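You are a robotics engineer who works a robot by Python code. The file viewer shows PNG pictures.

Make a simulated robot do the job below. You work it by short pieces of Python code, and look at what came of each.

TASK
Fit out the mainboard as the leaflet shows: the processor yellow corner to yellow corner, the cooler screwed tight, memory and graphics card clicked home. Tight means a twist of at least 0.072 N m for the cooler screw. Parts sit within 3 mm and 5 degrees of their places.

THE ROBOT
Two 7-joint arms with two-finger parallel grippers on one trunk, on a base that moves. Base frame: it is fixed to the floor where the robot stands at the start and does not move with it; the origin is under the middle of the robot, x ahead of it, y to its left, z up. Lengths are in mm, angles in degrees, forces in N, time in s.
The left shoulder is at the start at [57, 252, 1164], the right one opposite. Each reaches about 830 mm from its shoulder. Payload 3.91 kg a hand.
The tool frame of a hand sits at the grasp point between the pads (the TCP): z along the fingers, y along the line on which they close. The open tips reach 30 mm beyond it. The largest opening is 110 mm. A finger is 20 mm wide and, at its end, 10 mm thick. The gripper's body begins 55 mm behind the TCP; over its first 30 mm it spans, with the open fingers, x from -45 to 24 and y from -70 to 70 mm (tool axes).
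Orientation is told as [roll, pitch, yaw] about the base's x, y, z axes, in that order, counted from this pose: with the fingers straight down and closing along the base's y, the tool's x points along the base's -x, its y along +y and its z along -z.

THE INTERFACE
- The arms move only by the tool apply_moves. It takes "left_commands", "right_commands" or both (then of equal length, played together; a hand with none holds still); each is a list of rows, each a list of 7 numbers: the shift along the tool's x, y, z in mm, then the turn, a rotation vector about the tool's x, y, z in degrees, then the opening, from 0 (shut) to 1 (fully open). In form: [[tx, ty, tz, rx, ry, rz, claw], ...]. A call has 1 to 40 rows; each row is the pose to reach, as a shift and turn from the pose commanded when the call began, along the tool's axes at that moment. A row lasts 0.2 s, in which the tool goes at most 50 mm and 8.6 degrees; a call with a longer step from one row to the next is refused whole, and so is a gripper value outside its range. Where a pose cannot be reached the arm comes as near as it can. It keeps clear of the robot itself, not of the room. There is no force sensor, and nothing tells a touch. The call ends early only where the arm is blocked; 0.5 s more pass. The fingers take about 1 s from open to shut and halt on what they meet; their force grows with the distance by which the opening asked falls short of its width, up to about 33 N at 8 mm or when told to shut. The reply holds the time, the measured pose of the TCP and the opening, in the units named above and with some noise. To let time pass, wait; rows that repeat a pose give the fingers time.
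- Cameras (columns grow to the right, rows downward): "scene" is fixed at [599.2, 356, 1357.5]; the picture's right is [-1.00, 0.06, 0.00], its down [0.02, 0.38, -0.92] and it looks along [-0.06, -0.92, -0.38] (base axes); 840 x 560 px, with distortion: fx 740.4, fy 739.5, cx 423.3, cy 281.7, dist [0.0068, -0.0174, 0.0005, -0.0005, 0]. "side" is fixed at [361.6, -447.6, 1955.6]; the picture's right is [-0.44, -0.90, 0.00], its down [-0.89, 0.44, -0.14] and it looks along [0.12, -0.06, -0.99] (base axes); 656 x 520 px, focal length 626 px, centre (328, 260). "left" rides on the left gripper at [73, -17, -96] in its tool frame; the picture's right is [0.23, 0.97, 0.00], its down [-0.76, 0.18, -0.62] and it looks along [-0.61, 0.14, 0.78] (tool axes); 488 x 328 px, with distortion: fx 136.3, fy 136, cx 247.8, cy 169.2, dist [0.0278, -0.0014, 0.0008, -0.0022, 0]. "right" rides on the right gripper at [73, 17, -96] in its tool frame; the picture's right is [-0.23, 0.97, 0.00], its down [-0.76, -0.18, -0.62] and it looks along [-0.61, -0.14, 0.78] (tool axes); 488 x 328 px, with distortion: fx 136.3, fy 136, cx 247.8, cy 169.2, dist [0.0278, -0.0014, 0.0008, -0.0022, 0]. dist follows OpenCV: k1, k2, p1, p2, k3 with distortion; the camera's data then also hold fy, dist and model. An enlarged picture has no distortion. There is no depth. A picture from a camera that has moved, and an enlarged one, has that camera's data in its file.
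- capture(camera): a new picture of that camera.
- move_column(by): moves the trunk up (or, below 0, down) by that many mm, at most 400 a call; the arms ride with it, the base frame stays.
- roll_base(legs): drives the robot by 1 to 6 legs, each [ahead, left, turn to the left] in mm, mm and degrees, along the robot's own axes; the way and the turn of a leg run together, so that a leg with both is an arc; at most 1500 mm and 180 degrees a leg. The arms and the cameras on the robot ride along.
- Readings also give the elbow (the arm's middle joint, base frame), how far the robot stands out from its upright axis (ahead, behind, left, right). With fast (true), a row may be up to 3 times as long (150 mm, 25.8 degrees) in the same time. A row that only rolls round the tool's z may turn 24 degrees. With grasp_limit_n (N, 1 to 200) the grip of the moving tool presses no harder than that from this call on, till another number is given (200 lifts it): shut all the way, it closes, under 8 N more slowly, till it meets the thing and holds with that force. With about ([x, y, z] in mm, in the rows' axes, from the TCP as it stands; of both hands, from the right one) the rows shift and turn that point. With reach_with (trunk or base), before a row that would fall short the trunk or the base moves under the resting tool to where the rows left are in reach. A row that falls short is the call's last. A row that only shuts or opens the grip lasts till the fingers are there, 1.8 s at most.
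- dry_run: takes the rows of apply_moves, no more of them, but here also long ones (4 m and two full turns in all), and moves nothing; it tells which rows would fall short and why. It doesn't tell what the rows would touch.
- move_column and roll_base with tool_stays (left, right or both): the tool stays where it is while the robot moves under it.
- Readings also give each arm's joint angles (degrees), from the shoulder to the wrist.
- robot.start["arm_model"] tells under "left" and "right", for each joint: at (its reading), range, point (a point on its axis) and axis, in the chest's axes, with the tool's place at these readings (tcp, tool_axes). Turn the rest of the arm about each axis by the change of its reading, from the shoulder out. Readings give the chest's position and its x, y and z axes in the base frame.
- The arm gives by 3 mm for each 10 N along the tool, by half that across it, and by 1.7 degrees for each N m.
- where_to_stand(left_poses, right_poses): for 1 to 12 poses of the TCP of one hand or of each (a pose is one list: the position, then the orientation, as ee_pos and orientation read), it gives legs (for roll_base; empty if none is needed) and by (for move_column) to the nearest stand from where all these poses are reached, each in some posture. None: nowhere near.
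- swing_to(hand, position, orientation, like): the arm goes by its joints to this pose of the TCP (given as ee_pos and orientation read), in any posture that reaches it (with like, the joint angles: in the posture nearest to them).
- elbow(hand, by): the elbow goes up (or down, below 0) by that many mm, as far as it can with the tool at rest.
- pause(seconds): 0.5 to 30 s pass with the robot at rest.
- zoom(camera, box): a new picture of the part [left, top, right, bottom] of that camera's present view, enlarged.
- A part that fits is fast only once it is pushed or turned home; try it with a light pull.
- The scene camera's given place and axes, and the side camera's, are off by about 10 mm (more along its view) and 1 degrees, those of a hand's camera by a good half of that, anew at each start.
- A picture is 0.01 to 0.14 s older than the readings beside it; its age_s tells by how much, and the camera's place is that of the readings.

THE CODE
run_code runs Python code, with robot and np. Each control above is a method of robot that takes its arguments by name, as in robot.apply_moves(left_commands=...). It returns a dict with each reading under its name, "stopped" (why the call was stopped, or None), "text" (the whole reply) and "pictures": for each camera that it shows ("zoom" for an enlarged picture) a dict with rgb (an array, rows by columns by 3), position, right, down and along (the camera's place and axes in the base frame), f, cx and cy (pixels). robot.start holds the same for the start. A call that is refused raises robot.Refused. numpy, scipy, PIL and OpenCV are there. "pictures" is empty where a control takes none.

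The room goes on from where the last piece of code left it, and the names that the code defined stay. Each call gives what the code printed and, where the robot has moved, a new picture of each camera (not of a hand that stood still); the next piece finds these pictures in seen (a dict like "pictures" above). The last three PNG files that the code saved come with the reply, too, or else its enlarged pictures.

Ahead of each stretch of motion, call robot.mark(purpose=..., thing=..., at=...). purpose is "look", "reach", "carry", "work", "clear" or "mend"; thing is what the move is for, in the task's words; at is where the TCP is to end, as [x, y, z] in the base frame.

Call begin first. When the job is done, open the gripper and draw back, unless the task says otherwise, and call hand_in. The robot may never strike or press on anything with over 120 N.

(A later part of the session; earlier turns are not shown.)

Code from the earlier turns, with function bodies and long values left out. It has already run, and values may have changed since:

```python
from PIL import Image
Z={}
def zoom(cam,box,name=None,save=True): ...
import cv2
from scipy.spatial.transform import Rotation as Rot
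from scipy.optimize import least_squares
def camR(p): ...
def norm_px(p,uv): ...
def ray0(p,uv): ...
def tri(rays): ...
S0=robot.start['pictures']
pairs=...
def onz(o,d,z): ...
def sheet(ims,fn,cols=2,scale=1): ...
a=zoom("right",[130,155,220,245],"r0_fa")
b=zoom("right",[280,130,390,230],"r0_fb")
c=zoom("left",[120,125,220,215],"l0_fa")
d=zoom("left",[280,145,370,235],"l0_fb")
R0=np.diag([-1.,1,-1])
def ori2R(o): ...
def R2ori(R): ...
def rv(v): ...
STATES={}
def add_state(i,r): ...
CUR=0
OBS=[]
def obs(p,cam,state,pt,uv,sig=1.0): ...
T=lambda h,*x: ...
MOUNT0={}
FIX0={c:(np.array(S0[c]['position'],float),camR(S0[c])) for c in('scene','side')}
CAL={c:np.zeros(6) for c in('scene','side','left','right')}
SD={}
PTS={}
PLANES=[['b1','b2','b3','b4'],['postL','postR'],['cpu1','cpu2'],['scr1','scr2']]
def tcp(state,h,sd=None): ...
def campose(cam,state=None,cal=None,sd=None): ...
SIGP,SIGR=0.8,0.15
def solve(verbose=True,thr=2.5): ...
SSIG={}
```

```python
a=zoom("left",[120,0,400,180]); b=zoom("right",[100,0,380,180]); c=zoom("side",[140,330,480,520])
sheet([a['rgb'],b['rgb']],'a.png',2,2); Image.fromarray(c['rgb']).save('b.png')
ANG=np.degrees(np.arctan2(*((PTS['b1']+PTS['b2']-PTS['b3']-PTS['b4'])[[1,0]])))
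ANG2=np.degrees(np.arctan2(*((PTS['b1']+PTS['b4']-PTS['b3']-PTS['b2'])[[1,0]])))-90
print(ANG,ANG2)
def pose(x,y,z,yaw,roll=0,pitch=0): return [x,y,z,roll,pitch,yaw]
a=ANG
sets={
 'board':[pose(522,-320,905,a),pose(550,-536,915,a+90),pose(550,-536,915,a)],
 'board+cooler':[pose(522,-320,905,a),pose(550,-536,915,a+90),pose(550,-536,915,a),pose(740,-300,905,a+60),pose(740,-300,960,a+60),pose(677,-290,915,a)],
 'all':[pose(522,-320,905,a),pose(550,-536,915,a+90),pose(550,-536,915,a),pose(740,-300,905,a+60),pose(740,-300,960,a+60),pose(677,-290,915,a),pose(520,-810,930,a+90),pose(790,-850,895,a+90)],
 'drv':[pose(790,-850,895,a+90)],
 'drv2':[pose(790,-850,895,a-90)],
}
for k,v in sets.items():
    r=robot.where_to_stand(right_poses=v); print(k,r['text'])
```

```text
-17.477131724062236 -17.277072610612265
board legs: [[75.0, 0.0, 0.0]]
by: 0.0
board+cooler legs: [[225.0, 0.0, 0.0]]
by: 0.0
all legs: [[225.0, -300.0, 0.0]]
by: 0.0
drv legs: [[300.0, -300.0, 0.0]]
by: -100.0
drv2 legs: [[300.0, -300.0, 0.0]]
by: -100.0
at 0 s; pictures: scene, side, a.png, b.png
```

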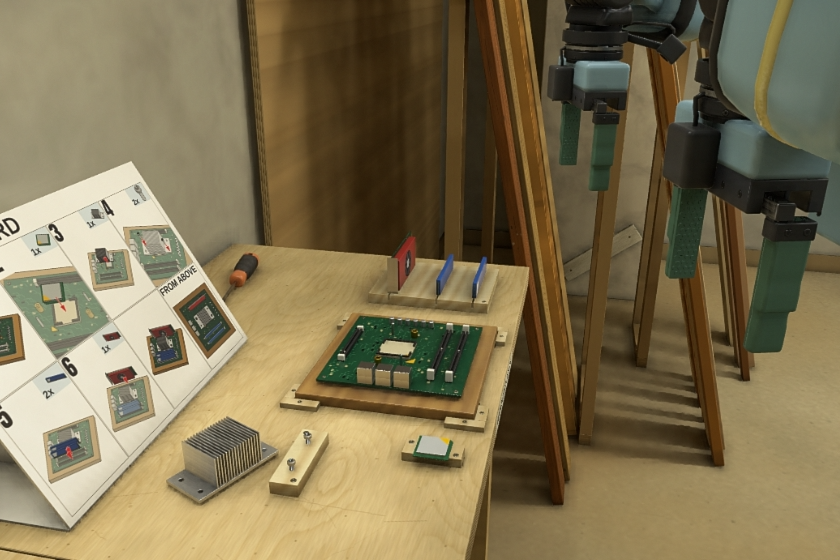

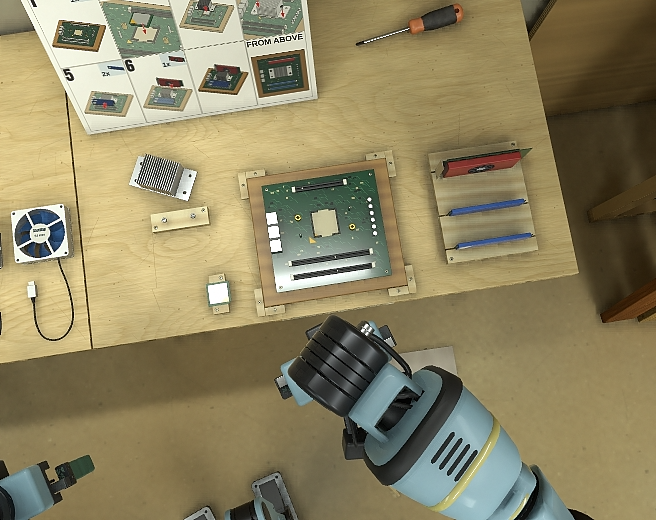

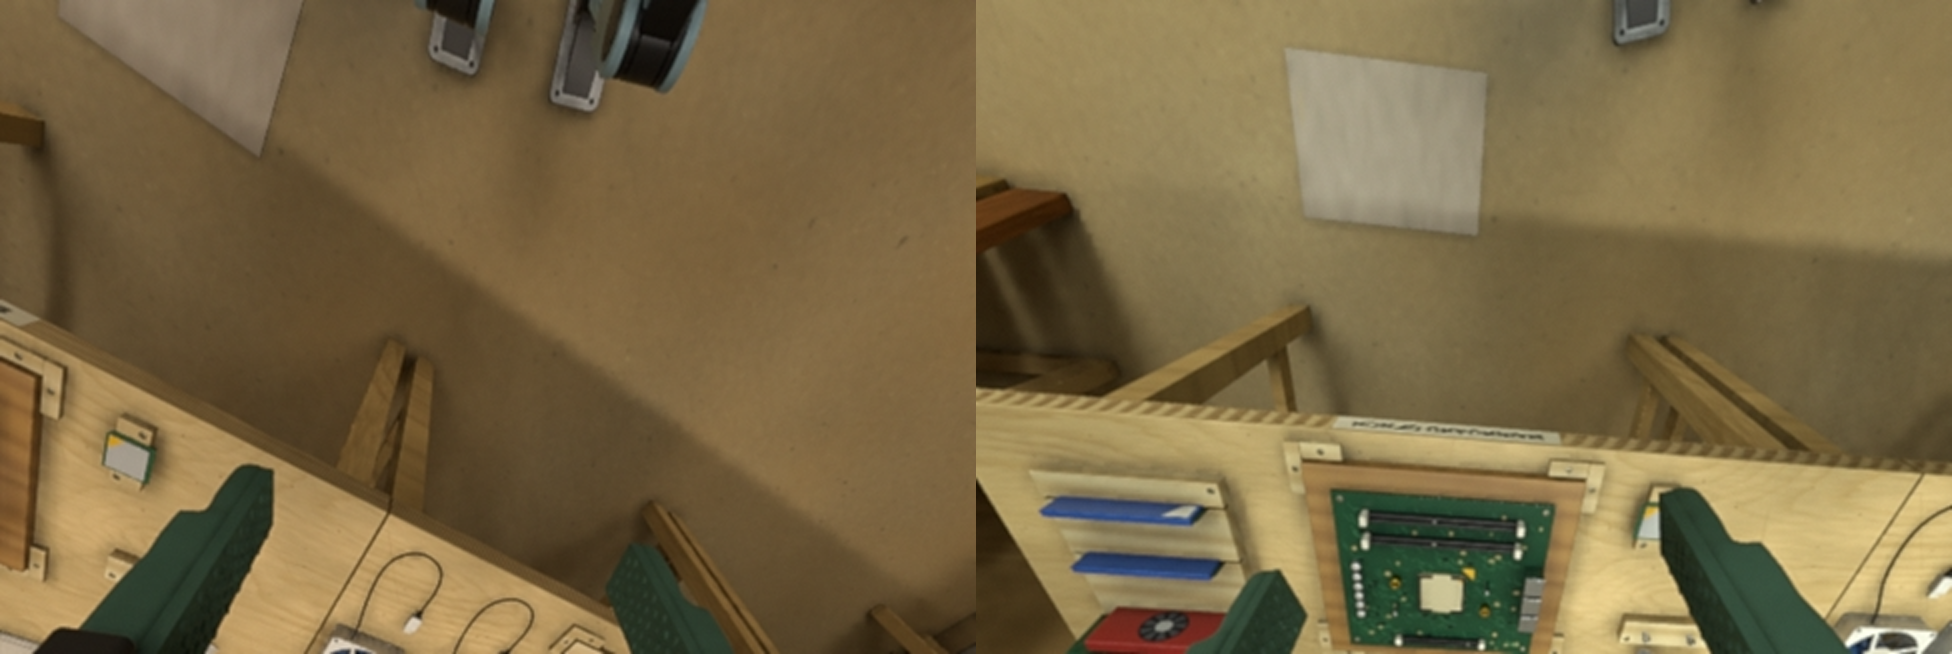

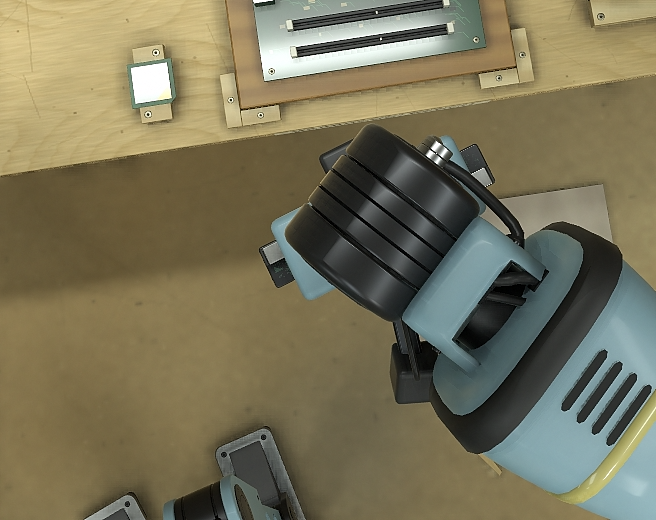

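```python
SIZE={'side':(656,520),'scene':(840,560),'left':(488,328),'right':(488,328)}
def proj(p,X,cal=None):
    P,R=campose(p['cam'],p['state']); v=(np.atleast_2d(np.array(X,float))-P)@R
    n=v[:,:2]/v[:,2:3]
    if p.get('dist') is not None:
        K=np.array([[p['f'],0,p['cx']],[0,p.get('fy',p['f']),p['cy']],[0,0,1]])
        uv=cv2.projectPoints(np.c_[n,np.ones(len(n))],np.zeros(3),np.zeros(3),K,np.array(p['dist']))[0].reshape(-1,2)
    else: uv=n*p['f']+[p['cx'],p['cy']]
    return uv if np.ndim(X)>1 else uv[0]
def ray(p,uv):
    P,R=campose(p['cam'],p['state']); d=R@np.r_[norm_px(p,uv),1]; return P,d/np.linalg.norm(d)
def zat(cam,X,k=6,name=None,n=1):
    base=dict(S0[cam]);base['cam']=cam;base['state']=CUR
    uv=proj(base,X); W,H=SIZE[cam]; w,h=W/k,H/k
    l=min(max(uv[0]-w/2,0),W-w); t=min(max(uv[1]-h/2,0),H-h)
    ims=[]
    for i in range(n):
        p=dict(robot.zoom(camera=cam,box=[float(l),float(t),float(l+w),float(t+h)])['pictures']['zoom']); ims.append(p['rgb'].astype(float))
    p['rgb']=np.mean(ims,0).round().astype(np.uint8)
    p['cam']=cam;p['state']=CUR
    if name: Z[name]=p
    return p
for k,p in Z.items():
    p['cam']={'s':'side','c':'scene','r':'right','l':'left'}[k[0]] if k not in('l56','lfin','l4') else 'side';p['state']=0
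def show(p,fn,box=None,scale=2,marks=(),lines=(),grid=True,gamma=1.0):
    im=p['rgb']
    if gamma!=1: im=(255*(im/255.)**gamma).astype(np.uint8)
    if box is None: box=(0,0,im.shape[1],im.shape[0])
    l,t,r,b=[int(round(x)) for x in box]; l=max(l,0);t=max(t,0)
    im=cv2.resize(np.ascontiguousarray(im[t:b,l:r]),None,fx=scale,fy=scale,interpolation=cv2.INTER_CUBIC)
    f=lambda uv:(int(round(((uv[0]-l+.5)*scale-.5)*16)),int(round(((uv[1]-t+.5)*scale-.5)*16)))
    for L in lines:
        uv=proj(p,np.array(L))
        for a,c in zip(uv[:-1],uv[1:]): cv2.line(im,f(a),f(c),(255,0,255),1,cv2.LINE_AA,4)
    for m in marks:
        uv=proj(p,m) if len(m)==3 else m
        x,y=f(uv)
        cv2.line(im,(x-80,y),(x+80,y),(255,0,0),1,cv2.LINE_AA,4);cv2.line(im,(x,y-80),(x,y+80),(255,0,0),1,cv2.LINE_AA,4)
    if grid:
        st=50 if scale<2.5 else 20 if scale<6 else 10
        for x in range((l//st+1)*st,r,st):
            X=int((x-l+.5)*scale); cv2.line(im,(X,0),(X,8),(255,255,0),1); cv2.putText(im,str(x),(X-12,20),0,.38,(255,255,0),1)
        for y in range((t//st+1)*st,b,st):
            Y=int((y-t+.5)*scale); cv2.line(im,(0,Y),(8,Y),(255,255,0),1); cv2.putText(im,str(y),(10,Y+4),0,.38,(255,255,0),1)
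    if fn: Image.fromarray(im).save(fn)
    return im
C=(PTS['postL']+PTS['postR'])/2
a=zat('side',C,6,'s_sock',4); b=zat('scene',C,6,'c_sock',4)
show(a,'a.png',scale=2,grid=False); show(b,'b.png',scale=2,grid=False)
```

```text
at 0 s; pictures: a.png, b.png
```

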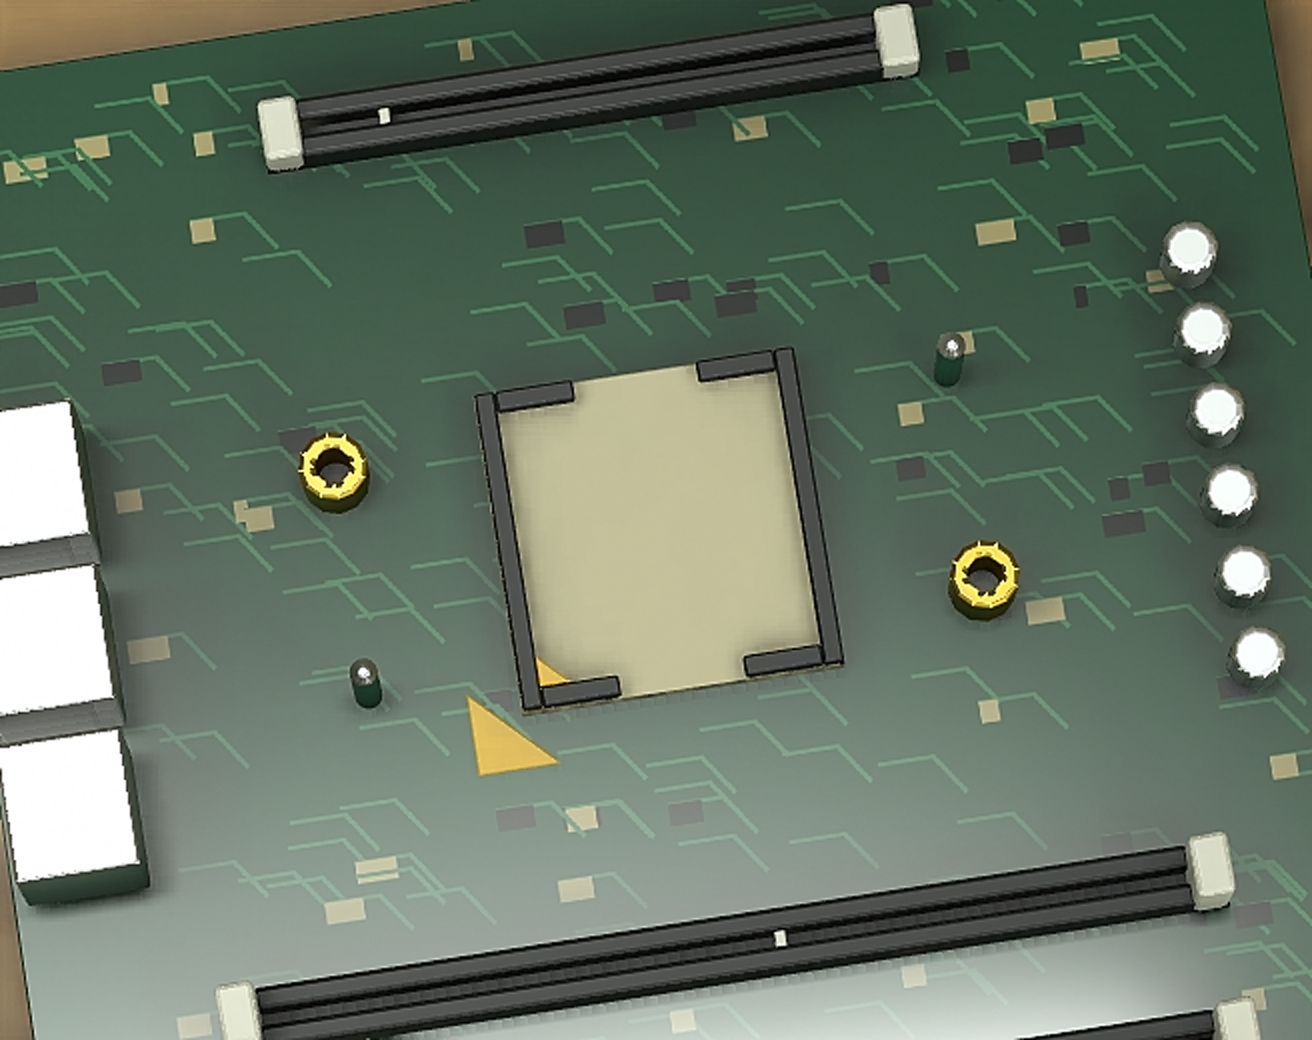

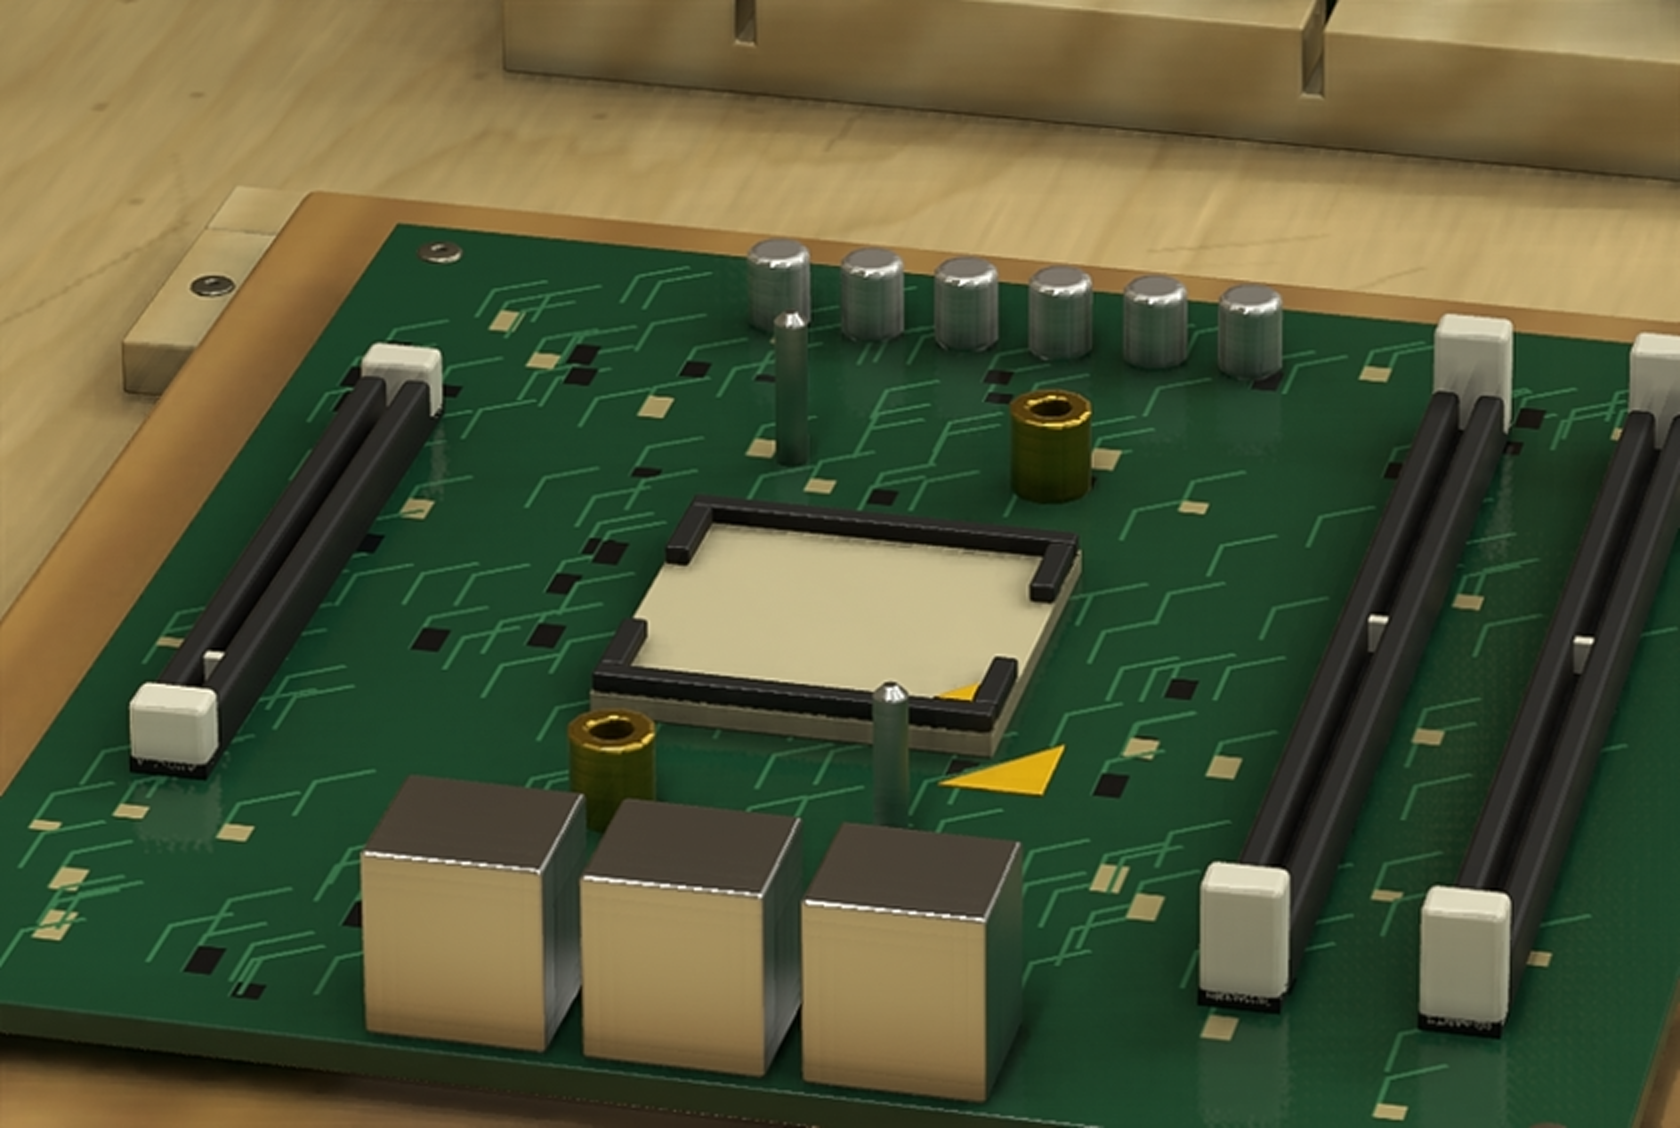

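```python
import time
def mosaic(cam,box,k=6,n=1):
    W,H=SIZE[cam]; w,h=W/k,H/k
    l,t,r,b=box; p0=S0[cam]
    nx=max(1,int(np.ceil((r-l-w)/(w*.88)))+1); ny=max(1,int(np.ceil((b-t-h)/(h*.88)))+1)
    tiles=[]
    for y in np.linspace(t,max(t,b-h),ny):
        for x in np.linspace(l,max(l,r-w),nx):
            x=min(x,W-w);y=min(y,H-h)
            for i in range(n): tiles.append(robot.zoom(camera=cam,box=[float(x),float(y),float(x+w),float(y+h)])['pictures']['zoom'])
    f=p0['f']*k
    ext=np.array([[-q['cx']/q['f'],-q['cy']/q['f'],(q['rgb'].shape[1]-1-q['cx'])/q['f'],(q['rgb'].shape[0]-1-q['cy'])/q['f']] for q in tiles])
    x0,y0=ext[:,0].min(),ext[:,1].min(); x1,y1=ext[:,2].max(),ext[:,3].max()
    cx,cy=-x0*f,-y0*f; Wm,Hm=int((x1-x0)*f),int((y1-y0)*f)
    acc=np.zeros((Hm,Wm,3),np.float32); wt=np.zeros((Hm,Wm),np.float32)
    for q in tiles:
        s=f/q['f']; M=np.array([[s,0,cx-s*q['cx']],[0,s,cy-s*q['cy']]])
        hh,ww=q['rgb'].shape[:2]
        m=np.minimum.outer(np.minimum(np.arange(hh),np.arange(hh)[::-1]),np.minimum(np.arange(ww),np.arange(ww)[::-1])).clip(0,20).astype(np.float32)
        mw=cv2.warpAffine(m,M,(Wm,Hm))
        acc+=cv2.warpAffine(q['rgb'].astype(np.float32),M,(Wm,Hm),flags=cv2.INTER_CUBIC,borderMode=cv2.BORDER_REPLICATE)*mw[...,None]; wt+=mw
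    return dict(rgb=(acc/np.maximum(wt,1e-6)[...,None]).clip(0,255).round().astype(np.uint8),f=f,cx=cx,cy=cy,cam=cam,state=CUR)
t0=time.time()
MS=mosaic('side',[100,0,585,335]); print(time.time()-t0,MS['rgb'].shape)
MC=mosaic('scene',[155,225,535,515]); print(time.time()-t0,MC['rgb'].shape)
Image.fromarray(cv2.resize(MS['rgb'],None,fx=.5,fy=.5,interpolation=cv2.INTER_AREA)).save('a.png')
Image.fromarray(cv2.resize(MC['rgb'],None,fx=.6,fy=.6,interpolation=cv2.INTER_AREA)).save('b.png')
for k in ('s_sock','c_sock'): print({a:b for a,b in Z[k].items() if a in('f','cx','cy','fy')},Z[k]['rgb'].shape)
```

```text
34.218934059143066 (2008, 2909, 3)
56.194557189941406 (1743, 2277, 3)
{'f': 3753.7, 'cx': 346.9, 'cy': 487.6} (520, 656, 3)
{'f': 4444.4, 'cx': 579.6, 'cy': -90.3} (564, 840, 3)
at 0 s; pictures: a.png, b.png
```

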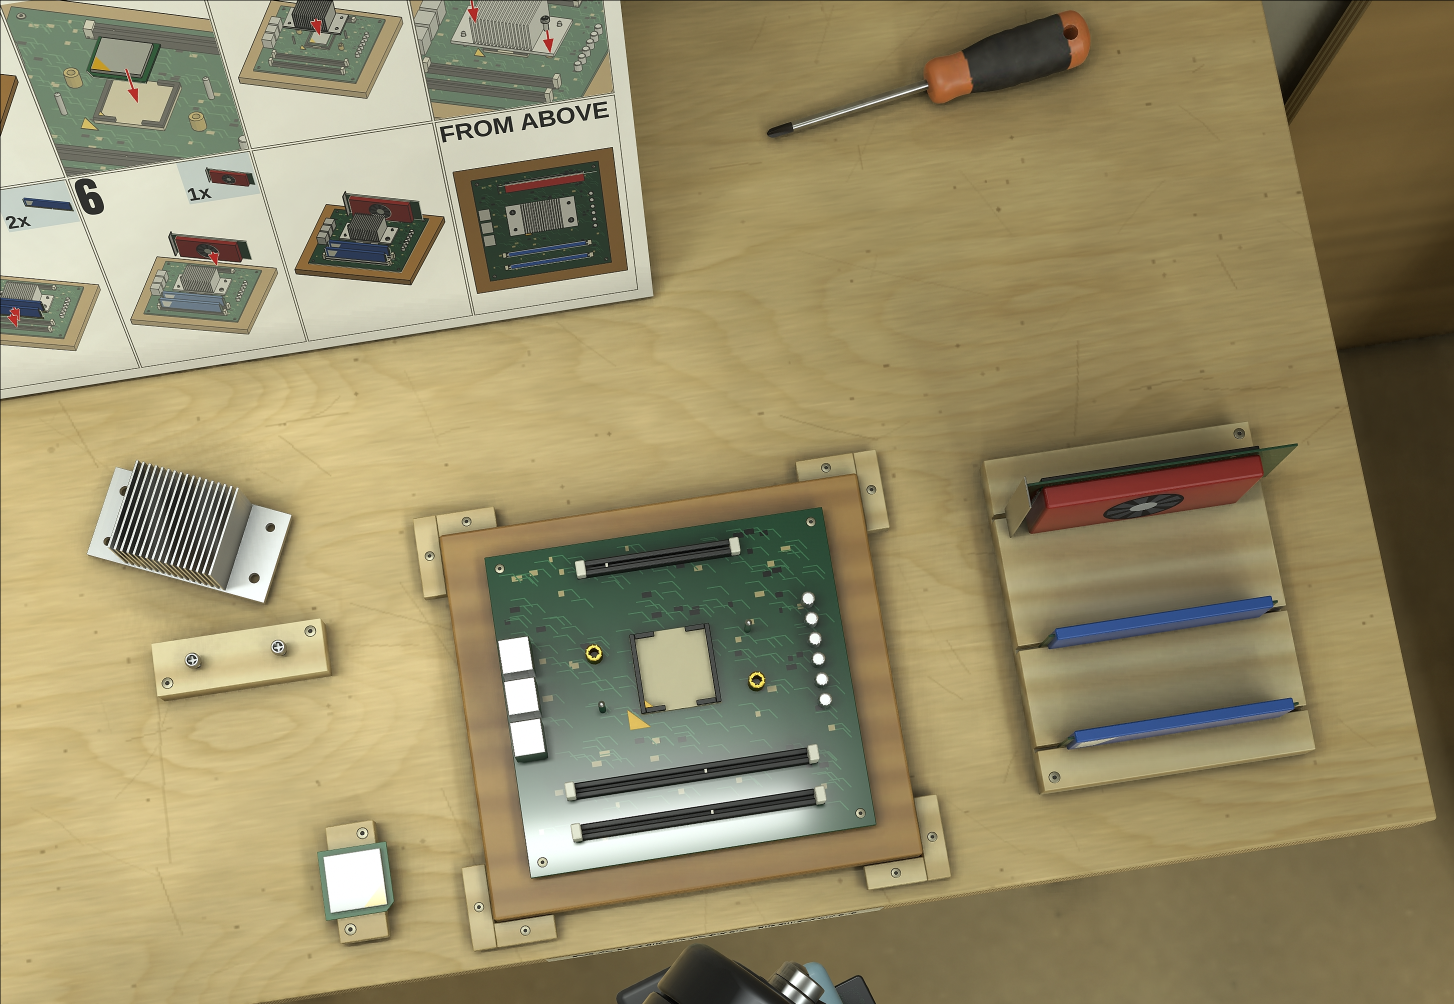

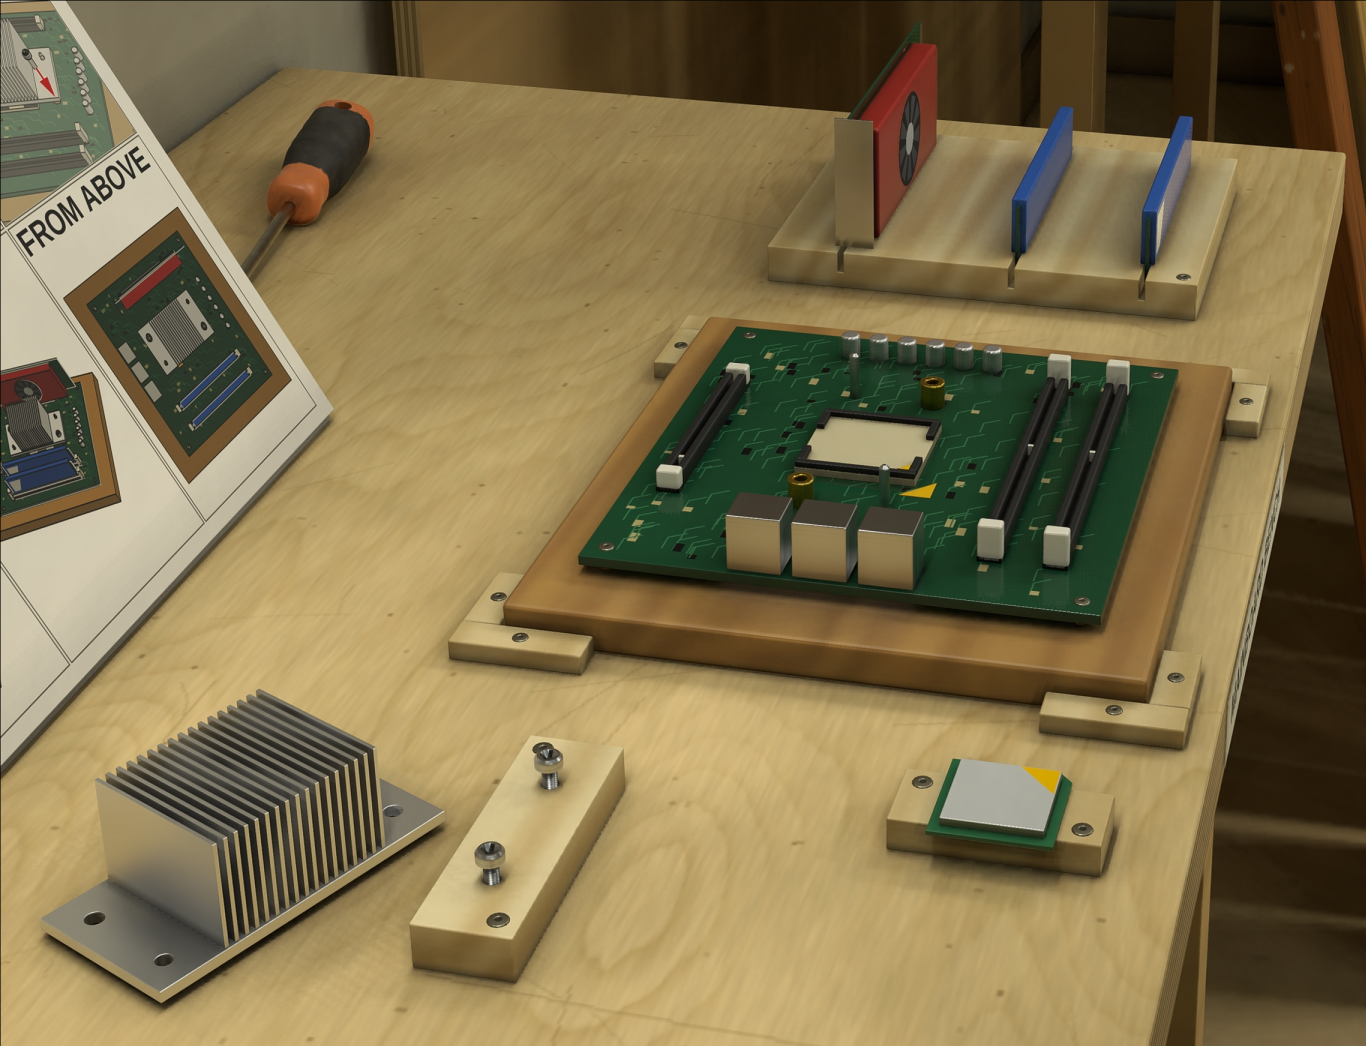

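```python
def onplane(p,uv,z): return onz(*ray(p,uv),z)
def ortho(p,X,half,res=0.2,ax=None):
    n=int(half/res); g=np.arange(-n,n+1)*res
    e1,e2=(np.array([1.,0,0]),np.array([0,1.,0])) if ax is None else ax
    G=X+g[None,:,None]*e1+g[:,None,None]*e2
    uv=proj(p,G.reshape(-1,3)).reshape(len(g),len(g),2).astype(np.float32)
    H,W=p['rgb'].shape[:2]
    ok=(uv[...,0]>1)&(uv[...,0]<W-2)&(uv[...,1]>1)&(uv[...,1]<H-2)
    return cv2.remap(p['rgb'],uv[...,0],uv[...,1],cv2.INTER_CUBIC),ok
def gray(a,s=1.0):
    g=a.astype(np.float32).mean(2); return cv2.GaussianBlur(g,(0,0),s)
LM={}  # name->(uv in MS, half)
def match(p,name,search=4,res=0.2):
    uvr,half=LM[name]; X=onplane(MS,uvr,PTS[name][2])
    P,R=campose(p['cam'],p['state'])
    if (X-P)@R[:,2]<20: return None
    B,ok=ortho(p,X,half+search,res)
    if not ok.all() or (B.sum(2)==0).any(): return None
    A,_=ortho(MS,X,half,res)
    c=cv2.matchTemplate(gray(B,1.3),gray(A,1.3),cv2.TM_CCOEFF_NORMED)
    j,i=np.unravel_index(c.argmax(),c.shape)
    if min(i,j)==0 or i==c.shape[1]-1 or j==c.shape[0]-1: return None
    sub=lambda a,b,d:0.5*(a-d)/(a-2*b+d)
    m=(c.shape[0]-1)/2
    off=np.array([i+sub(*c[j,i-1:i+2])-m,j+sub(*c[j-1:j+2,i])-m,0])*res
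    return proj(p,X+off),c.max(),off
scr=dict(b1=(499,568),b2=(810,522),b3=(860,813),b4=(542,862),f1=(429,556),f2=(466,521),f3=(826,467),f4=(871,490),f5=(932,836),f6=(895,873),f7=(525,930),f8=(478,907),cpu1=(362,833),cpu2=(350,929),blk=(167,683),blk2=(310,631),rack=(1054,777),rack2=(1239,433))
G=MS['rgb'].astype(float).mean(2)
for k,(x,y) in scr.items():
    x,y=2*x,2*y
    g=cv2.GaussianBlur(G[y-12:y+13,x-12:x+13],(0,0),1.8)[7:18,7:18]; j,i=np.unravel_index(g.argmin(),g.shape); x+=i-5;y+=j-5
    w=G[y-5:y+6,x-5:x+6]; yy,xx=np.mgrid[-5:6,-5:6]; w=((w.min()+w.max())/2-w).clip(0)*(xx**2+yy**2<=25)
    LM[k]=(np.array([x+(w*xx).sum()/w.sum(),y+(w*yy).sum()/w.sum()]),3.6)
    z=PTS[k][2] if k in PTS else {'f':870,'b':PTS['blk'][2],'r':PTS['rack'][2]}[k[0]]
    PTS[k]=onplane(MS,LM[k][0],z)
# board pads
rgb=MS['rgb'].astype(int)
poly=np.array([(492,562),(818,513),(868,820),(535,870)])*2
mask=np.zeros(G.shape,np.uint8);cv2.fillPoly(mask,[poly],1)
m=((rgb[...,0]-rgb[...,2]>18)&(rgb[...,0]>rgb[...,1]-4)&(rgb[...,0]>110)&(mask>0)).astype(np.uint8)
n,lab,st,cen=cv2.connectedComponentsWithStats(m)
ZB=PTS['b1'][2]-0.7;k=0
for i in range(1,n):
    if 80<st[i,4]<330 and st[i,4]>0.62*st[i,2]*st[i,3] and min(np.linalg.norm(cen[i]-v[0]) for v in LM.values())>22:
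        LM['p%d'%k]=(cen[i],4.0);PTS['p%d'%k]=onplane(MS,cen[i],ZB);k+=1
print(k,'pads')
# table knots
tm=np.zeros(G.shape,np.uint8);cv2.fillPoly(tm,[np.array([(15,420),(665,315),(635,15),(1245,15),(1415,808),(290,985),(15,985)])*2],1)
for pl in ([(70,440),(310,440),(350,720),(130,720)],[(395,500),(895,430),(970,895),(455,970)],[(965,440),(1315,400),(1335,765),(1030,815)],[(300,810),(410,810),(410,960),(300,960)],[(745,110),(1080,0),(1110,80),(760,165)]): cv2.fillPoly(tm,[np.array(pl)*2],0)
dog=cv2.GaussianBlur(G,(0,0),8)-cv2.GaussianBlur(G,(0,0),2.5); dog=dog/cv2.GaussianBlur(G,(0,0),12).clip(20)*tm
mx=(dog==cv2.dilate(dog,np.ones((41,41))))&(dog>0.055)
ZT=862.;k=0
for y,x in zip(*np.nonzero(mx)):
    LM['t%d'%k]=(np.array([x,y],float),5.0);PTS['t%d'%k]=onplane(MS,(x,y),ZT);k+=1
print(k,'knots')
for nme in LM:
    r=match(MC,nme,6)
    if r and r[1]>0.55: print(nme,round(r[1],2),r[2][:2],end=' | ')
show(MS,'a.png',scale=.5,marks=[v[0] for v in LM.values()],grid=False);
```

```text
17 pads
73 knots
b1 0.75 [-0.15  0.27] | b2 0.82 [-0.01  0.14] | b3 0.67 [0.05 0.84] | f1 0.65 [0.12 0.28] | f2 0.63 [0.18 0.18] | f3 0.72 [ 0.38 -0.12] | f6 0.71 [0.41 0.91] | rack 0.71 [0.28 0.26] | p0 0.99 [ 0.07 -1.35] | p1 0.99 [ 0.1  -1.26] | p2 0.97 [ 0.05 -1.26] | p3 0.98 [-0.02 -1.15] | p4 1.0 [-0.01 -1.17] | p5 0.97 [ 0.02 -1.12] | p6 0.99 [ 0.06 -1.21] | p7 0.98 [ 0.06 -1.11] | p8 0.68 [ 3.84 -5.47] | p9 0.94 [-0.07 -0.93] | p11 0.98 [ 0.02 -0.85] | p12 0.99 [ 0.05 -0.85] | p13 0.98 [-0.01 -0.8 ] | p14 0.98 [-0.06 -0.74] | p15 0.97 [ 0.   -0.78] | p16 0.97 [-0.05 -0.73] | t0 0.7 [ 0.19 -1.87] | t1 0.98 [ 0.99 -1.92] | t2 0.99 [ 0.94 -1.59] | t3 0.99 [ 0.83 -1.42] | t4 0.98 [ 0.78 -1.35] | t5 0.98 [ 0.78 -1.24] | t6 0.99 [ 0.78 -1.28] | t7 0.99 [ 0.74 -1.16] | t8 0.99 [ 0.84 -1.26]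 | t9 0.99 [ 0.73 -1.16] | t10 0.99 [ 0.8  -1.19] | t12 0.99 [ 0.76 -1.08] | t13 0.98 [ 0.76 -1.04] | t14 0.99 [ 0.63 -0.82] | t15 0.98 [ 0.74 -1.  ] | t16 0.99 [ 0.75 -1.  ] | t18 0.98 [ 0.7  -0.96] | t19 0.99 [ 0.62 -0.7 ] | t20 0.99 [ 0.6  -0.77] | t21 0.98 [ 0.7  -0.57] | t22 0.99 [ 0.57 -0.54] | t23 0.98 [ 0.62 -0.62] | t24 0.99 [ 0.47 -0.23] | t25 0.98 [ 0.66 -0.59] | t26 0.99 [ 0.59 -0.46] | t27 0.97 [ 0.69 -0.55] | t28 0.99 [ 0.59 -0.46] | t29 0.98 [ 0.66 -0.62] | t30 0.99 [ 0.55 -0.41] | t31 0.99 [ 0.62 -0.5 ] | t32 0.99 [ 0.78 -0.21] | t33 1.0 [ 0.36 -0.  ] | t34 0.98 [ 0.58 -0.28] | t35 0.99 [ 0.46 -0.36] | t36 0.97 [ 0.58 -0.48] | t37 0.98 [ 0.55 -0.25] | t38 0.99 [ 0.44 -0.25] | t39 0.99 [0.35 0.18] | t41 0.99 [ 0.52 -0.21] | t42 0.99 [ 0.32 -0.08] | t43 0.99 [ 0.33 -0.05] | t45 0.94 [ 0.28 -0.04] | t46 0.99 [0.23 0.06] | t47 0.97 [0.19 0.12] | t48 0.99 [ 0.45 -0.09] | t49 0.59 [-2.55 -3.95] | t50 0.81 [-1.35 -4.87] | t53 0.93 [0.78 0.66] | t54 1.0 [0.65 0.73] | t56 0.99 [0.18 0.39] | t59 0.99 [-0.03  0.48] | t60 0.99 [0.15 0.54] | t63 0.98 [0.91 1.15] | t67 0.99 [0.75 0.98] | t69 0.99 [0.13 0.44] | t70 0.99 [0.12 0.46] |
at 0 s; pictures: a.png
```

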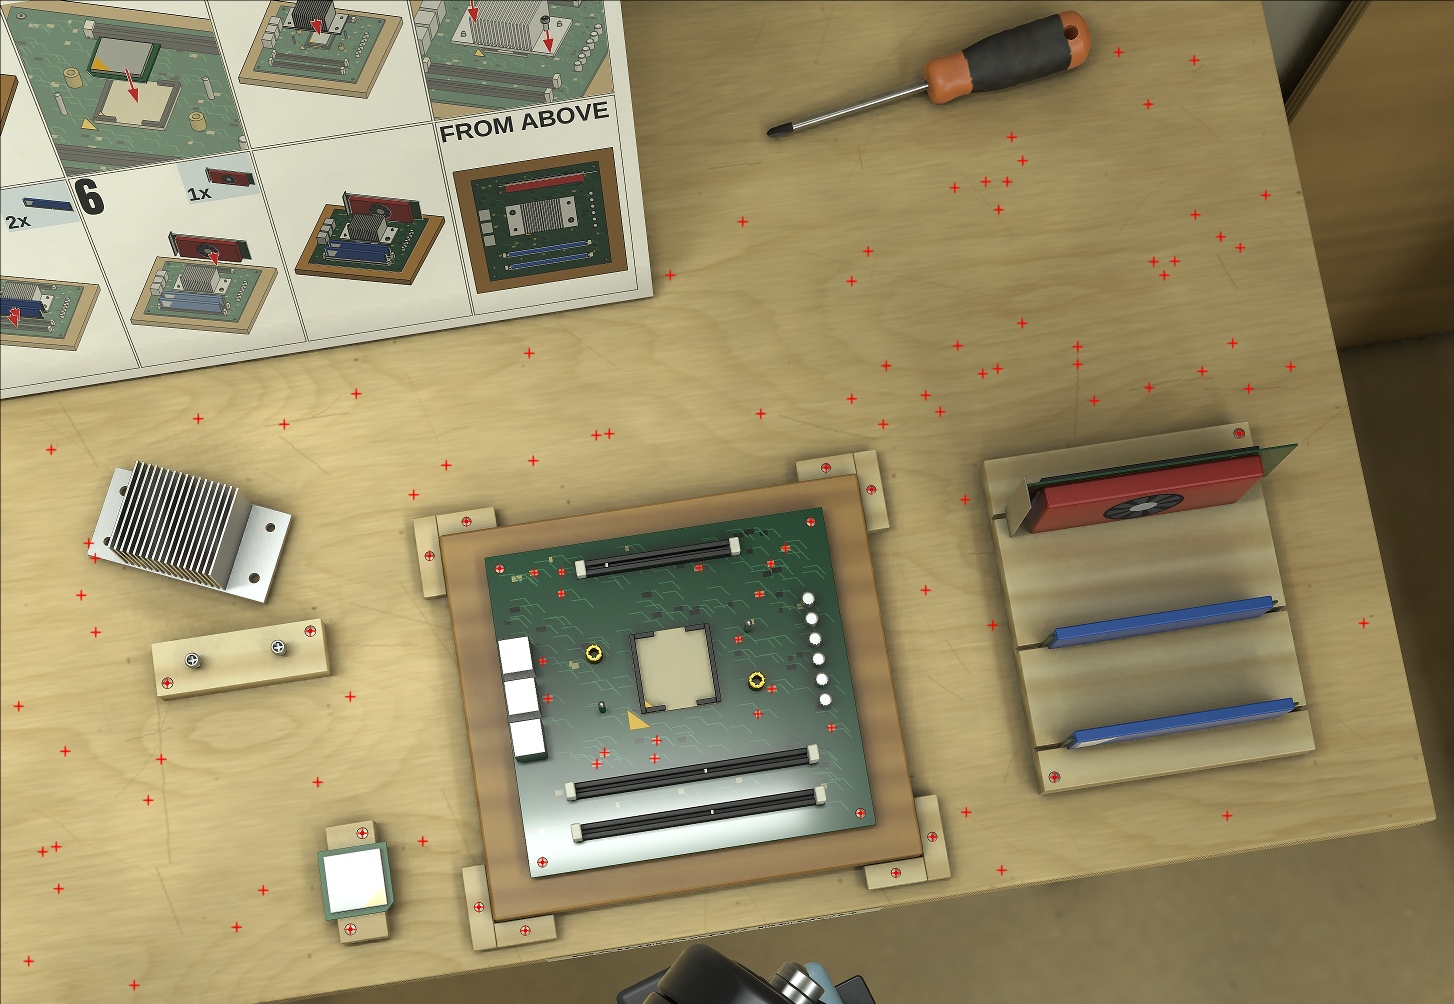

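```python
extra=[(738,781),(614,792),(688,792),(818,783),(578,824),(626,548),(528,548+30),(520,613),(511,609),(541,630),(646,594),(667,618),(685,613),(770,532),(745,532),(777,570),(769,598),(736,652),(792,666),(636,740),(674,739),(584,741),(572,665),(540,717),(548,630)]
k=100
for x,y in extra:
    uv=np.array([2.*x,2.*y]); LM['p%d'%k]=(uv,4.0);PTS['p%d'%k]=onplane(MS,uv,ZB);k+=1
for k in list(LM):
    if k[0]=='t':
        x,y=LM[k][0]/2
        if 80<x<100 and 535<y<565: del LM[k]
ZP={'t':862.,'p':ZB}
LOBS=[] # (cam,state,name,n,sig)
TOBS=[o for o in OBS if not isinstance(o['pt'],str)]
def add_matches(p,search=4,thr=0.9,sig=0.7,names=None,tol=None):
    out=[]
    for nme in (names or LM):
        if nme[0] not in 'tp': continue
        r=match(p,nme,search)
        if r and r[1]>thr: out.append((nme,r))
    if tol and len(out)>2:
        med=np.median([r[2] for _,r in out],0); out=[(n_,r) for n_,r in out if np.linalg.norm(r[2]-med)<tol]
    for nme,r in out: LOBS.append((p['cam'],p['state'],nme,norm_px(p,r[0]),sig/p['f']))
    return out
def lmpts(cal,zp,names):
    P,R=campose('side',0,cal); uv=np.array([LM[n][0] for n in names]); d=np.c_[(uv-[MS['cx'],MS['cy']])/MS['f'],np.ones(len(uv))]@R.T
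    z=np.array([zp[n[0]] for n in names]); return P+d*((z-P[2])/d[:,2])[:,None]
def solve(thr=4,verbose=True):
    cams=list(CAL)
    sts=sorted({(o[1],o[0]) for o in LOBS if o[0] in('left','right')}|{(o['state'],o['pt'][1]) for o in TOBS})
    names=[n for n in LM if n[0] in 'tp']; idx={n:i for i,n in enumerate(names)}
    groups={}
    for i,o in enumerate(LOBS): groups.setdefault((o[0],o[1] if o[0] in('left','right') else 0),[]).append(i)
    GG=[(k,np.array([idx[LOBS[i][2]] for i in v]),np.array([LOBS[i][3] for i in v]),np.array([LOBS[i][4] for i in v])) for k,v in groups.items()]
    order=[i for v in groups.values() for i in v]
    x0=np.concatenate([CAL[c] for c in cams]+[[ZP['t'],ZP['p']]]+[SD.get(s,np.zeros(6)) for s in sts])
    def unpack(x): return {c:x[6*i:6*i+6] for i,c in enumerate(cams)},{'t':x[24],'p':x[25]},{s:x[26+6*i:32+6*i] for i,s in enumerate(sts)}
    def res(x):
        cal,zp,sd=unpack(x); X=lmpts(cal,zp,names); out=[]
        for k,ii,nn,sg in GG:
            P,R=campose(k[0],k[1],cal,sd); v=(X[ii]-P)@R; out.append(((v[:,:2]/v[:,2:]-nn)/sg[:,None]).ravel())
        for o in TOBS:
            P,R=campose(o['cam'],o['state'],cal,sd); Pt,Rt=tcp(o['state'],o['pt'][1],sd)
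            v=R.T@(Pt+Rt@np.array(o['pt'][2],float)-P); out.append((v[:2]/v[2]-o['n'])/o['sig'])
        for c in cams: out.append(cal[c]/np.repeat((10,1.0) if c in FIX0 else (6,0.6),3))
        for s in sts: out.append(sd[s]/np.repeat(SSIG.get(s,(SIGP,SIGR)),3))
        return np.concatenate(out)
    sol=least_squares(res,x0,loss='soft_l1',f_scale=2.0,x_scale='jac')
    cal,zp,sd=unpack(sol.x);CAL.update(cal);SD.update(sd);ZP.update(zp)
    PTS.update(dict(zip(names,lmpts(CAL,ZP,names))))
    sg=unpack(np.sqrt(np.diag(np.linalg.inv(sol.jac.T@sol.jac))))
    r=res(sol.x); rl=r[:2*len(LOBS)].reshape(-1,2); rt=r[2*len(LOBS):2*len(LOBS)+2*len(TOBS)].reshape(-1,2)
    bad=[order[i] for i in np.nonzero(np.abs(rl).max(1)>thr)[0]]
    if verbose:
        for c in cams: print(c,CAL[c],'+-',sg[0][c])
        print(ZP,sg[1])
        for s in sts[-8:]: print(s,SD[s])
        k=0
        for g in GG:
            n=len(g[1]); 
            if g[0][1]>=CUR-1 or g[0][0]=='scene': print(g[0],n,'rms %.2f'%np.sqrt(np.median(rl[k:k+n]**2)),end='; ')
            k+=n
        print('dropped',len(bad)); print('tool res',[(o['cam'],o['state'],np.round(e,1).tolist()) for o,e in zip(TOBS,rt) if np.abs(e).max()>1])
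    for i in sorted(bad,reverse=True): del LOBS[i]
    return len(bad)
print(len(add_matches(MC,4,0.93)))
MR=mosaic('right',[95,115,345,235]); ML=mosaic('left',[0,50,200,200])
print(len(add_matches(MR,6,0.85,0.7)),len(add_matches(ML,6,0.85,0.7)))
solve();solve()
```

```text
75
59 45
scene [ 5.61 19.8   5.55  0.21  1.88  0.33] +- [2.06 2.3  0.98 0.01 0.14 0.06]
side [-4.09  5.23 -8.35  0.16  0.23 -0.12] +- [1.28 1.33 2.65 0.06 0.07 0.15]
left [ 7.36 -4.49 -4.62  0.05 -0.15 -0.15] +- [0.62 0.61 0.68 0.15 0.16 0.17]
right [ 5.68  8.03  7.85  0.45 -0.08 -0.16] +- [0.56 0.65 0.63 0.15 0.17 0.17]
{'t': np.float64(860.2542421646988), 'p': np.float64(884.1644395247741)} {'t': np.float64(1.2411164363694909), 'p': np.float64(1.1700085563749723)}
(0, 'left') [-0.21 -0.75  0.39 -0.   -0.    0.02]
(0, 'right') [ 0.2   0.6  -0.38  0.03  0.01 -0.02]
('scene', 0) 75 rms 0.11; ('right', 0) 59 rms 0.10; ('left', 0) 45 rms 0.12; dropped 2
tool res [('right', 0, [-1.1, -0.4]), ('left', 0, [-1.5, 0.1])]
scene [ 5.6  19.87  5.58  0.21  1.88  0.33] +- [2.06 2.29 0.97 0.01 0.14 0.06]
side [-4.19  5.22 -8.35  0.17  0.23 -0.12] +- [1.28 1.32 2.64 0.06 0.07 0.15]
left [ 7.29 -4.5  -4.53  0.05 -0.16 -0.14] +- [0.61 0.61 0.67 0.15 0.16 0.17]
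right [ 5.7   8.03  7.82  0.45 -0.07 -0.15] +- [0.56 0.65 0.63 0.15 0.17 0.17]
{'t': np.float64(860.2419221059487), 'p': np.float64(884.1499465920808)} {'t': np.float64(1.2390358304296551), 'p': np.float64(1.1681308947294187)}
(0, 'left') [-0.21 -0.75  0.39 -0.   -0.    0.02]
(0, 'right') [ 0.2   0.59 -0.38  0.03  0.01 -0.02]
('scene', 0) 75 rms 0.11; ('right', 0) 58 rms 0.10; ('left', 0) 44 rms 0.10; dropped 0
tool res [('right', 0, [-1.1, -0.4]), ('left', 0, [-1.4, 0.1])]
at 0 s; pictures: 106_zoom.png, 107_zoom.png, 108_zoom.png
```

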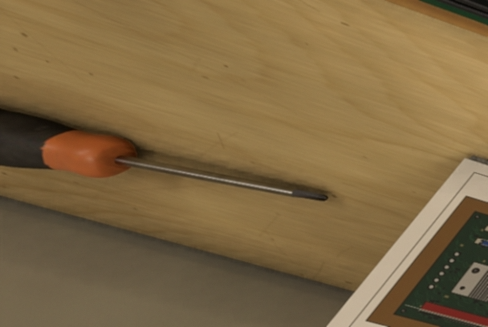

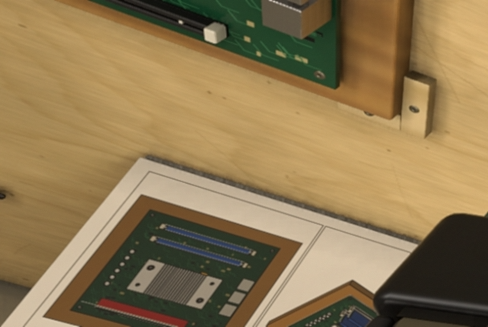

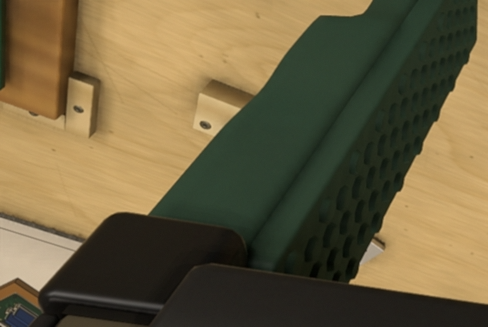

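```python
def h2(uv,s=2,off=(0,0)): return (np.array(uv,float)+.5)/s-.5+np.array(off)
def tr2(pa,a,pb,b): return tri([ray(pa,a),ray(pb,b)])
def frame():
    global WO,WR,ANG
    q={k:onplane(MS,LM[k][0],ZP['p']+0.8) for k in('b1','b2','b3','b4')}
    a1=np.arctan2(*((q['b1']+q['b2']-q['b3']-q['b4'])[[1,0]])); a2=np.arctan2(*((q['b1']+q['b4']-q['b3']-q['b2'])[[1,0]]))-np.pi/2
    ANG=np.degrees((a1+a2)/2); WR=rv([0,0,ANG]); WO=sum(q.values())/4; WO[2]=ZP['p']
    return np.degrees([a1,a2]),{k:toW(v) for k,v in q.items()}
def toW(X): return (np.array(X,float)-WO)@WR
def toB(X): return np.array(X,float)@WR.T+WO
print(frame(),WO)
ss,cs=Z['s_sock'],Z['c_sock']
for k,(a,b) in dict(sTL=((474,395),(594,673)),sTR=((792,347),(695,496)),sBR=((841,661),(1078,535)),sBL=((523,710),(993,709)),pinR=((951,344),(791,313)),pinL=((364,672),(891,686)),postL=((334,465),(611,729)),postR=((984,574),(1051,406)),gkey=((384,115),(214,655)),rkey=((780,938),(1379,619)),gL=((279,132),(174,692)),gR=((897,38),(402,351)),r1R=((1210,865),(1474,322)),r1L=((238,1017),(1245,872)),io=((117,729),(1020,843))).items():
    X,e=tr2(ss,h2(a),cs,h2(b)); print(k,toW(X),np.round(e[0],2))
def oview(p,c,half,z=None,res=0.1,step=5,fn=None,gamma=1.0,axes='ab',lines=()):
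    # view of a plane in bench axes; 'ab': up=+a,left=+b ; 'ac': right=-a, up=+c ; 'bc': right=-b, up=+c
    c=np.array(c,float); ha,hb=(half,half) if np.isscalar(half) else half
    e1,e2={'ab':([0,-1,0],[-1,0,0]),'ac':([-1,0,0],[0,0,-1]),'bc':([0,-1,0],[0,0,-1])}[axes]; e1=np.array(e1,float);e2=np.array(e2,float)
    g1=np.arange(-int(ha/res),int(ha/res)+1)*res; g2=np.arange(-int(hb/res),int(hb/res)+1)*res
    Gd=c+g1[None,:,None]*e1+g2[:,None,None]*e2
    uv=proj(p,toB(Gd.reshape(-1,3))).reshape(len(g2),len(g1),2).astype(np.float32)
    im=cv2.remap(p['rgb'],uv[...,0],uv[...,1],cv2.INTER_CUBIC)
    if gamma!=1: im=(255*(im/255.)**gamma).astype(np.uint8)
    ov=im.copy(); c1=c@np.abs(e1); c2=c@np.abs(e2)
    if step:
        for t in np.arange(np.ceil((c1-ha)/step)*step,c1+ha,step):
            x=int(round((c1-t-g1[0])/res)); cv2.line(ov,(x,0),(x,im.shape[0]),(0,255,255),1)
        for t in np.arange(np.ceil((c2-hb)/step)*step,c2+hb,step):
            y=int(round((c2-t-g2[0])/res)); cv2.line(ov,(0,y),(im.shape[1],y),(0,255,255),1)
        im=cv2.addWeighted(im,.7,ov,.3,0)
        for t in np.arange(np.ceil((c1-ha)/step)*step,c1+ha,step):
            x=int(round((c1-t-g1[0])/res)); cv2.putText(im,'%g'%t,(x-10,12),0,.38,(255,255,0),1)
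        for t in np.arange(np.ceil((c2-hb)/step)*step,c2+hb,step):
            y=int(round((c2-t-g2[0])/res)); cv2.putText(im,'%g'%t,(2,y+4),0,.38,(255,255,0),1)
    if fn: Image.fromarray(im).save(fn)
    return im
sc,cc=Z['s_cpu'],Z['c_cpu']
for k,(a,b) in dict(lidTL=((214,197),(245,345)),lidTR=((389,169),(300,192)),lidBR=((413,343),(564,224)),lidBL=((238,371),(518,380)),subTL=((194,181),(209,378)),subTR=((408,149),(279,191)),subBL=((222,394),(541,420))).items():
    X,e=tr2(sc,a,cc,b); print(k,toW(X),np.round(e[0],2))
sc,cc=Z['s_cooler'],Z['c_cooler']
for k,(a,b) in dict(plTL=((111,82),(68,367)),plBL=((63,233),(210,452)),plBR=((370,315),(540,240)),finTL=((148,69),(132,203)),finBL=((99,219),(270,279)),finTR=((326,118),(324,98)),finBR=((278,267),(459,165)),hBR=((352,273),(479,240)),scrL=((244,416),(593,283)),scrR=((394,394),(661,175)),blkBL=((184,479),(621,392))).items():
    X,e=tr2(sc,a,cc,b); print(k,toW(X),np.round(e[0],2))
```

```text
(array([-17.42, -17.43]), {'b1': array([86.62, 91.63,  0.8 ]), 'b2': array([ 86.65, -91.62,   0.8 ]), 'b3': array([-86.66, -91.63,   0.8 ]), 'b4': array([-86.61,  91.62,   0.8 ])}) [ 539.44 -533.51  884.15]
sTL [35.07 23.23  5.38] 0.11
sTR [ 35.26 -23.08   5.02] 0.03
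sBR [-11.2  -22.84   5.19] 0.09
sBL [-11.51  23.24   6.21] 0.03
pinR [ 28.94 -44.72  19.55] 0.01
pinL [-5.   44.72 19.46] 0.08
postL [27.05 44.61 10.3 ] 0.02
postR [ -2.95 -44.71  10.66] 0.02
gkey [77.84 29.91  6.12] 0.02
rkey [-49.74  -7.94   6.15] 0.05
gL [77.18 45.3   9.34] 0.33
gR [ 77.33 -44.91   9.17] 0.29
r1R [-49.89 -69.25  15.25] 0.12
r1L [-50.03  69.63  15.23] 0.35
io [-17.82  79.04  22.24] 9.39
lidTL [-63.6  215.37  -7.86] 0.14
lidTR [-63.4  183.02  -7.79] 0.16
lidBR [-96.02 182.84  -7.67] 0.13
lidBL [-96.19 215.08  -7.92] 0.15
subTL [-59.91 219.05 -10.52] 0.0
subTR [-59.96 179.46 -10.5 ] 0.12
subBL [-99.67 218.91 -10.32] 0.15
plTL [187.39 309.74 -17.1 ] 0.1
plBL [137.01 331.89 -17.37] 0.13
plBR [ 92.59 232.17 -17.64] 0.24
finTL [177.07 287.9   18.9 ] 0.04
finBL [128.55 309.63  18.73] 0.2
finTR [151.58 231.74  18.47] 0.01
finBR [103.57 253.42  18.47] 0.13
hBR [108.09 236.38 -17.17] 0.07
scrL [ 59.59 273.9    3.04] 0.05
scrR [ 59.68 224.01   2.38] 0.19
blkBL [ 43.8  298.84  -8.91] 0.4
at 0 s; pictures: none, as the robot has not moved
```

```python
a=oview(MS,[12,0,5.2],28,res=.07); b=oview(MS,[-80,199,-10.4],28,res=.07)
sheet([a,b],'a.png')
a=oview(MC,[12,23.2,6],(32,9),res=.05,axes='ac',step=2,gamma=.6); b=oview(MC,[-80,219,-10],(32,9),res=.05,axes='ac',step=2,gamma=.8); c=oview(MC,[-80,215.2,-10],(32,9),res=.05,axes='ac',step=2,gamma=.8)
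sheet([a,b,c],'b.png',1)
```

```text
at 0 s; pictures: a.png, b.png
```

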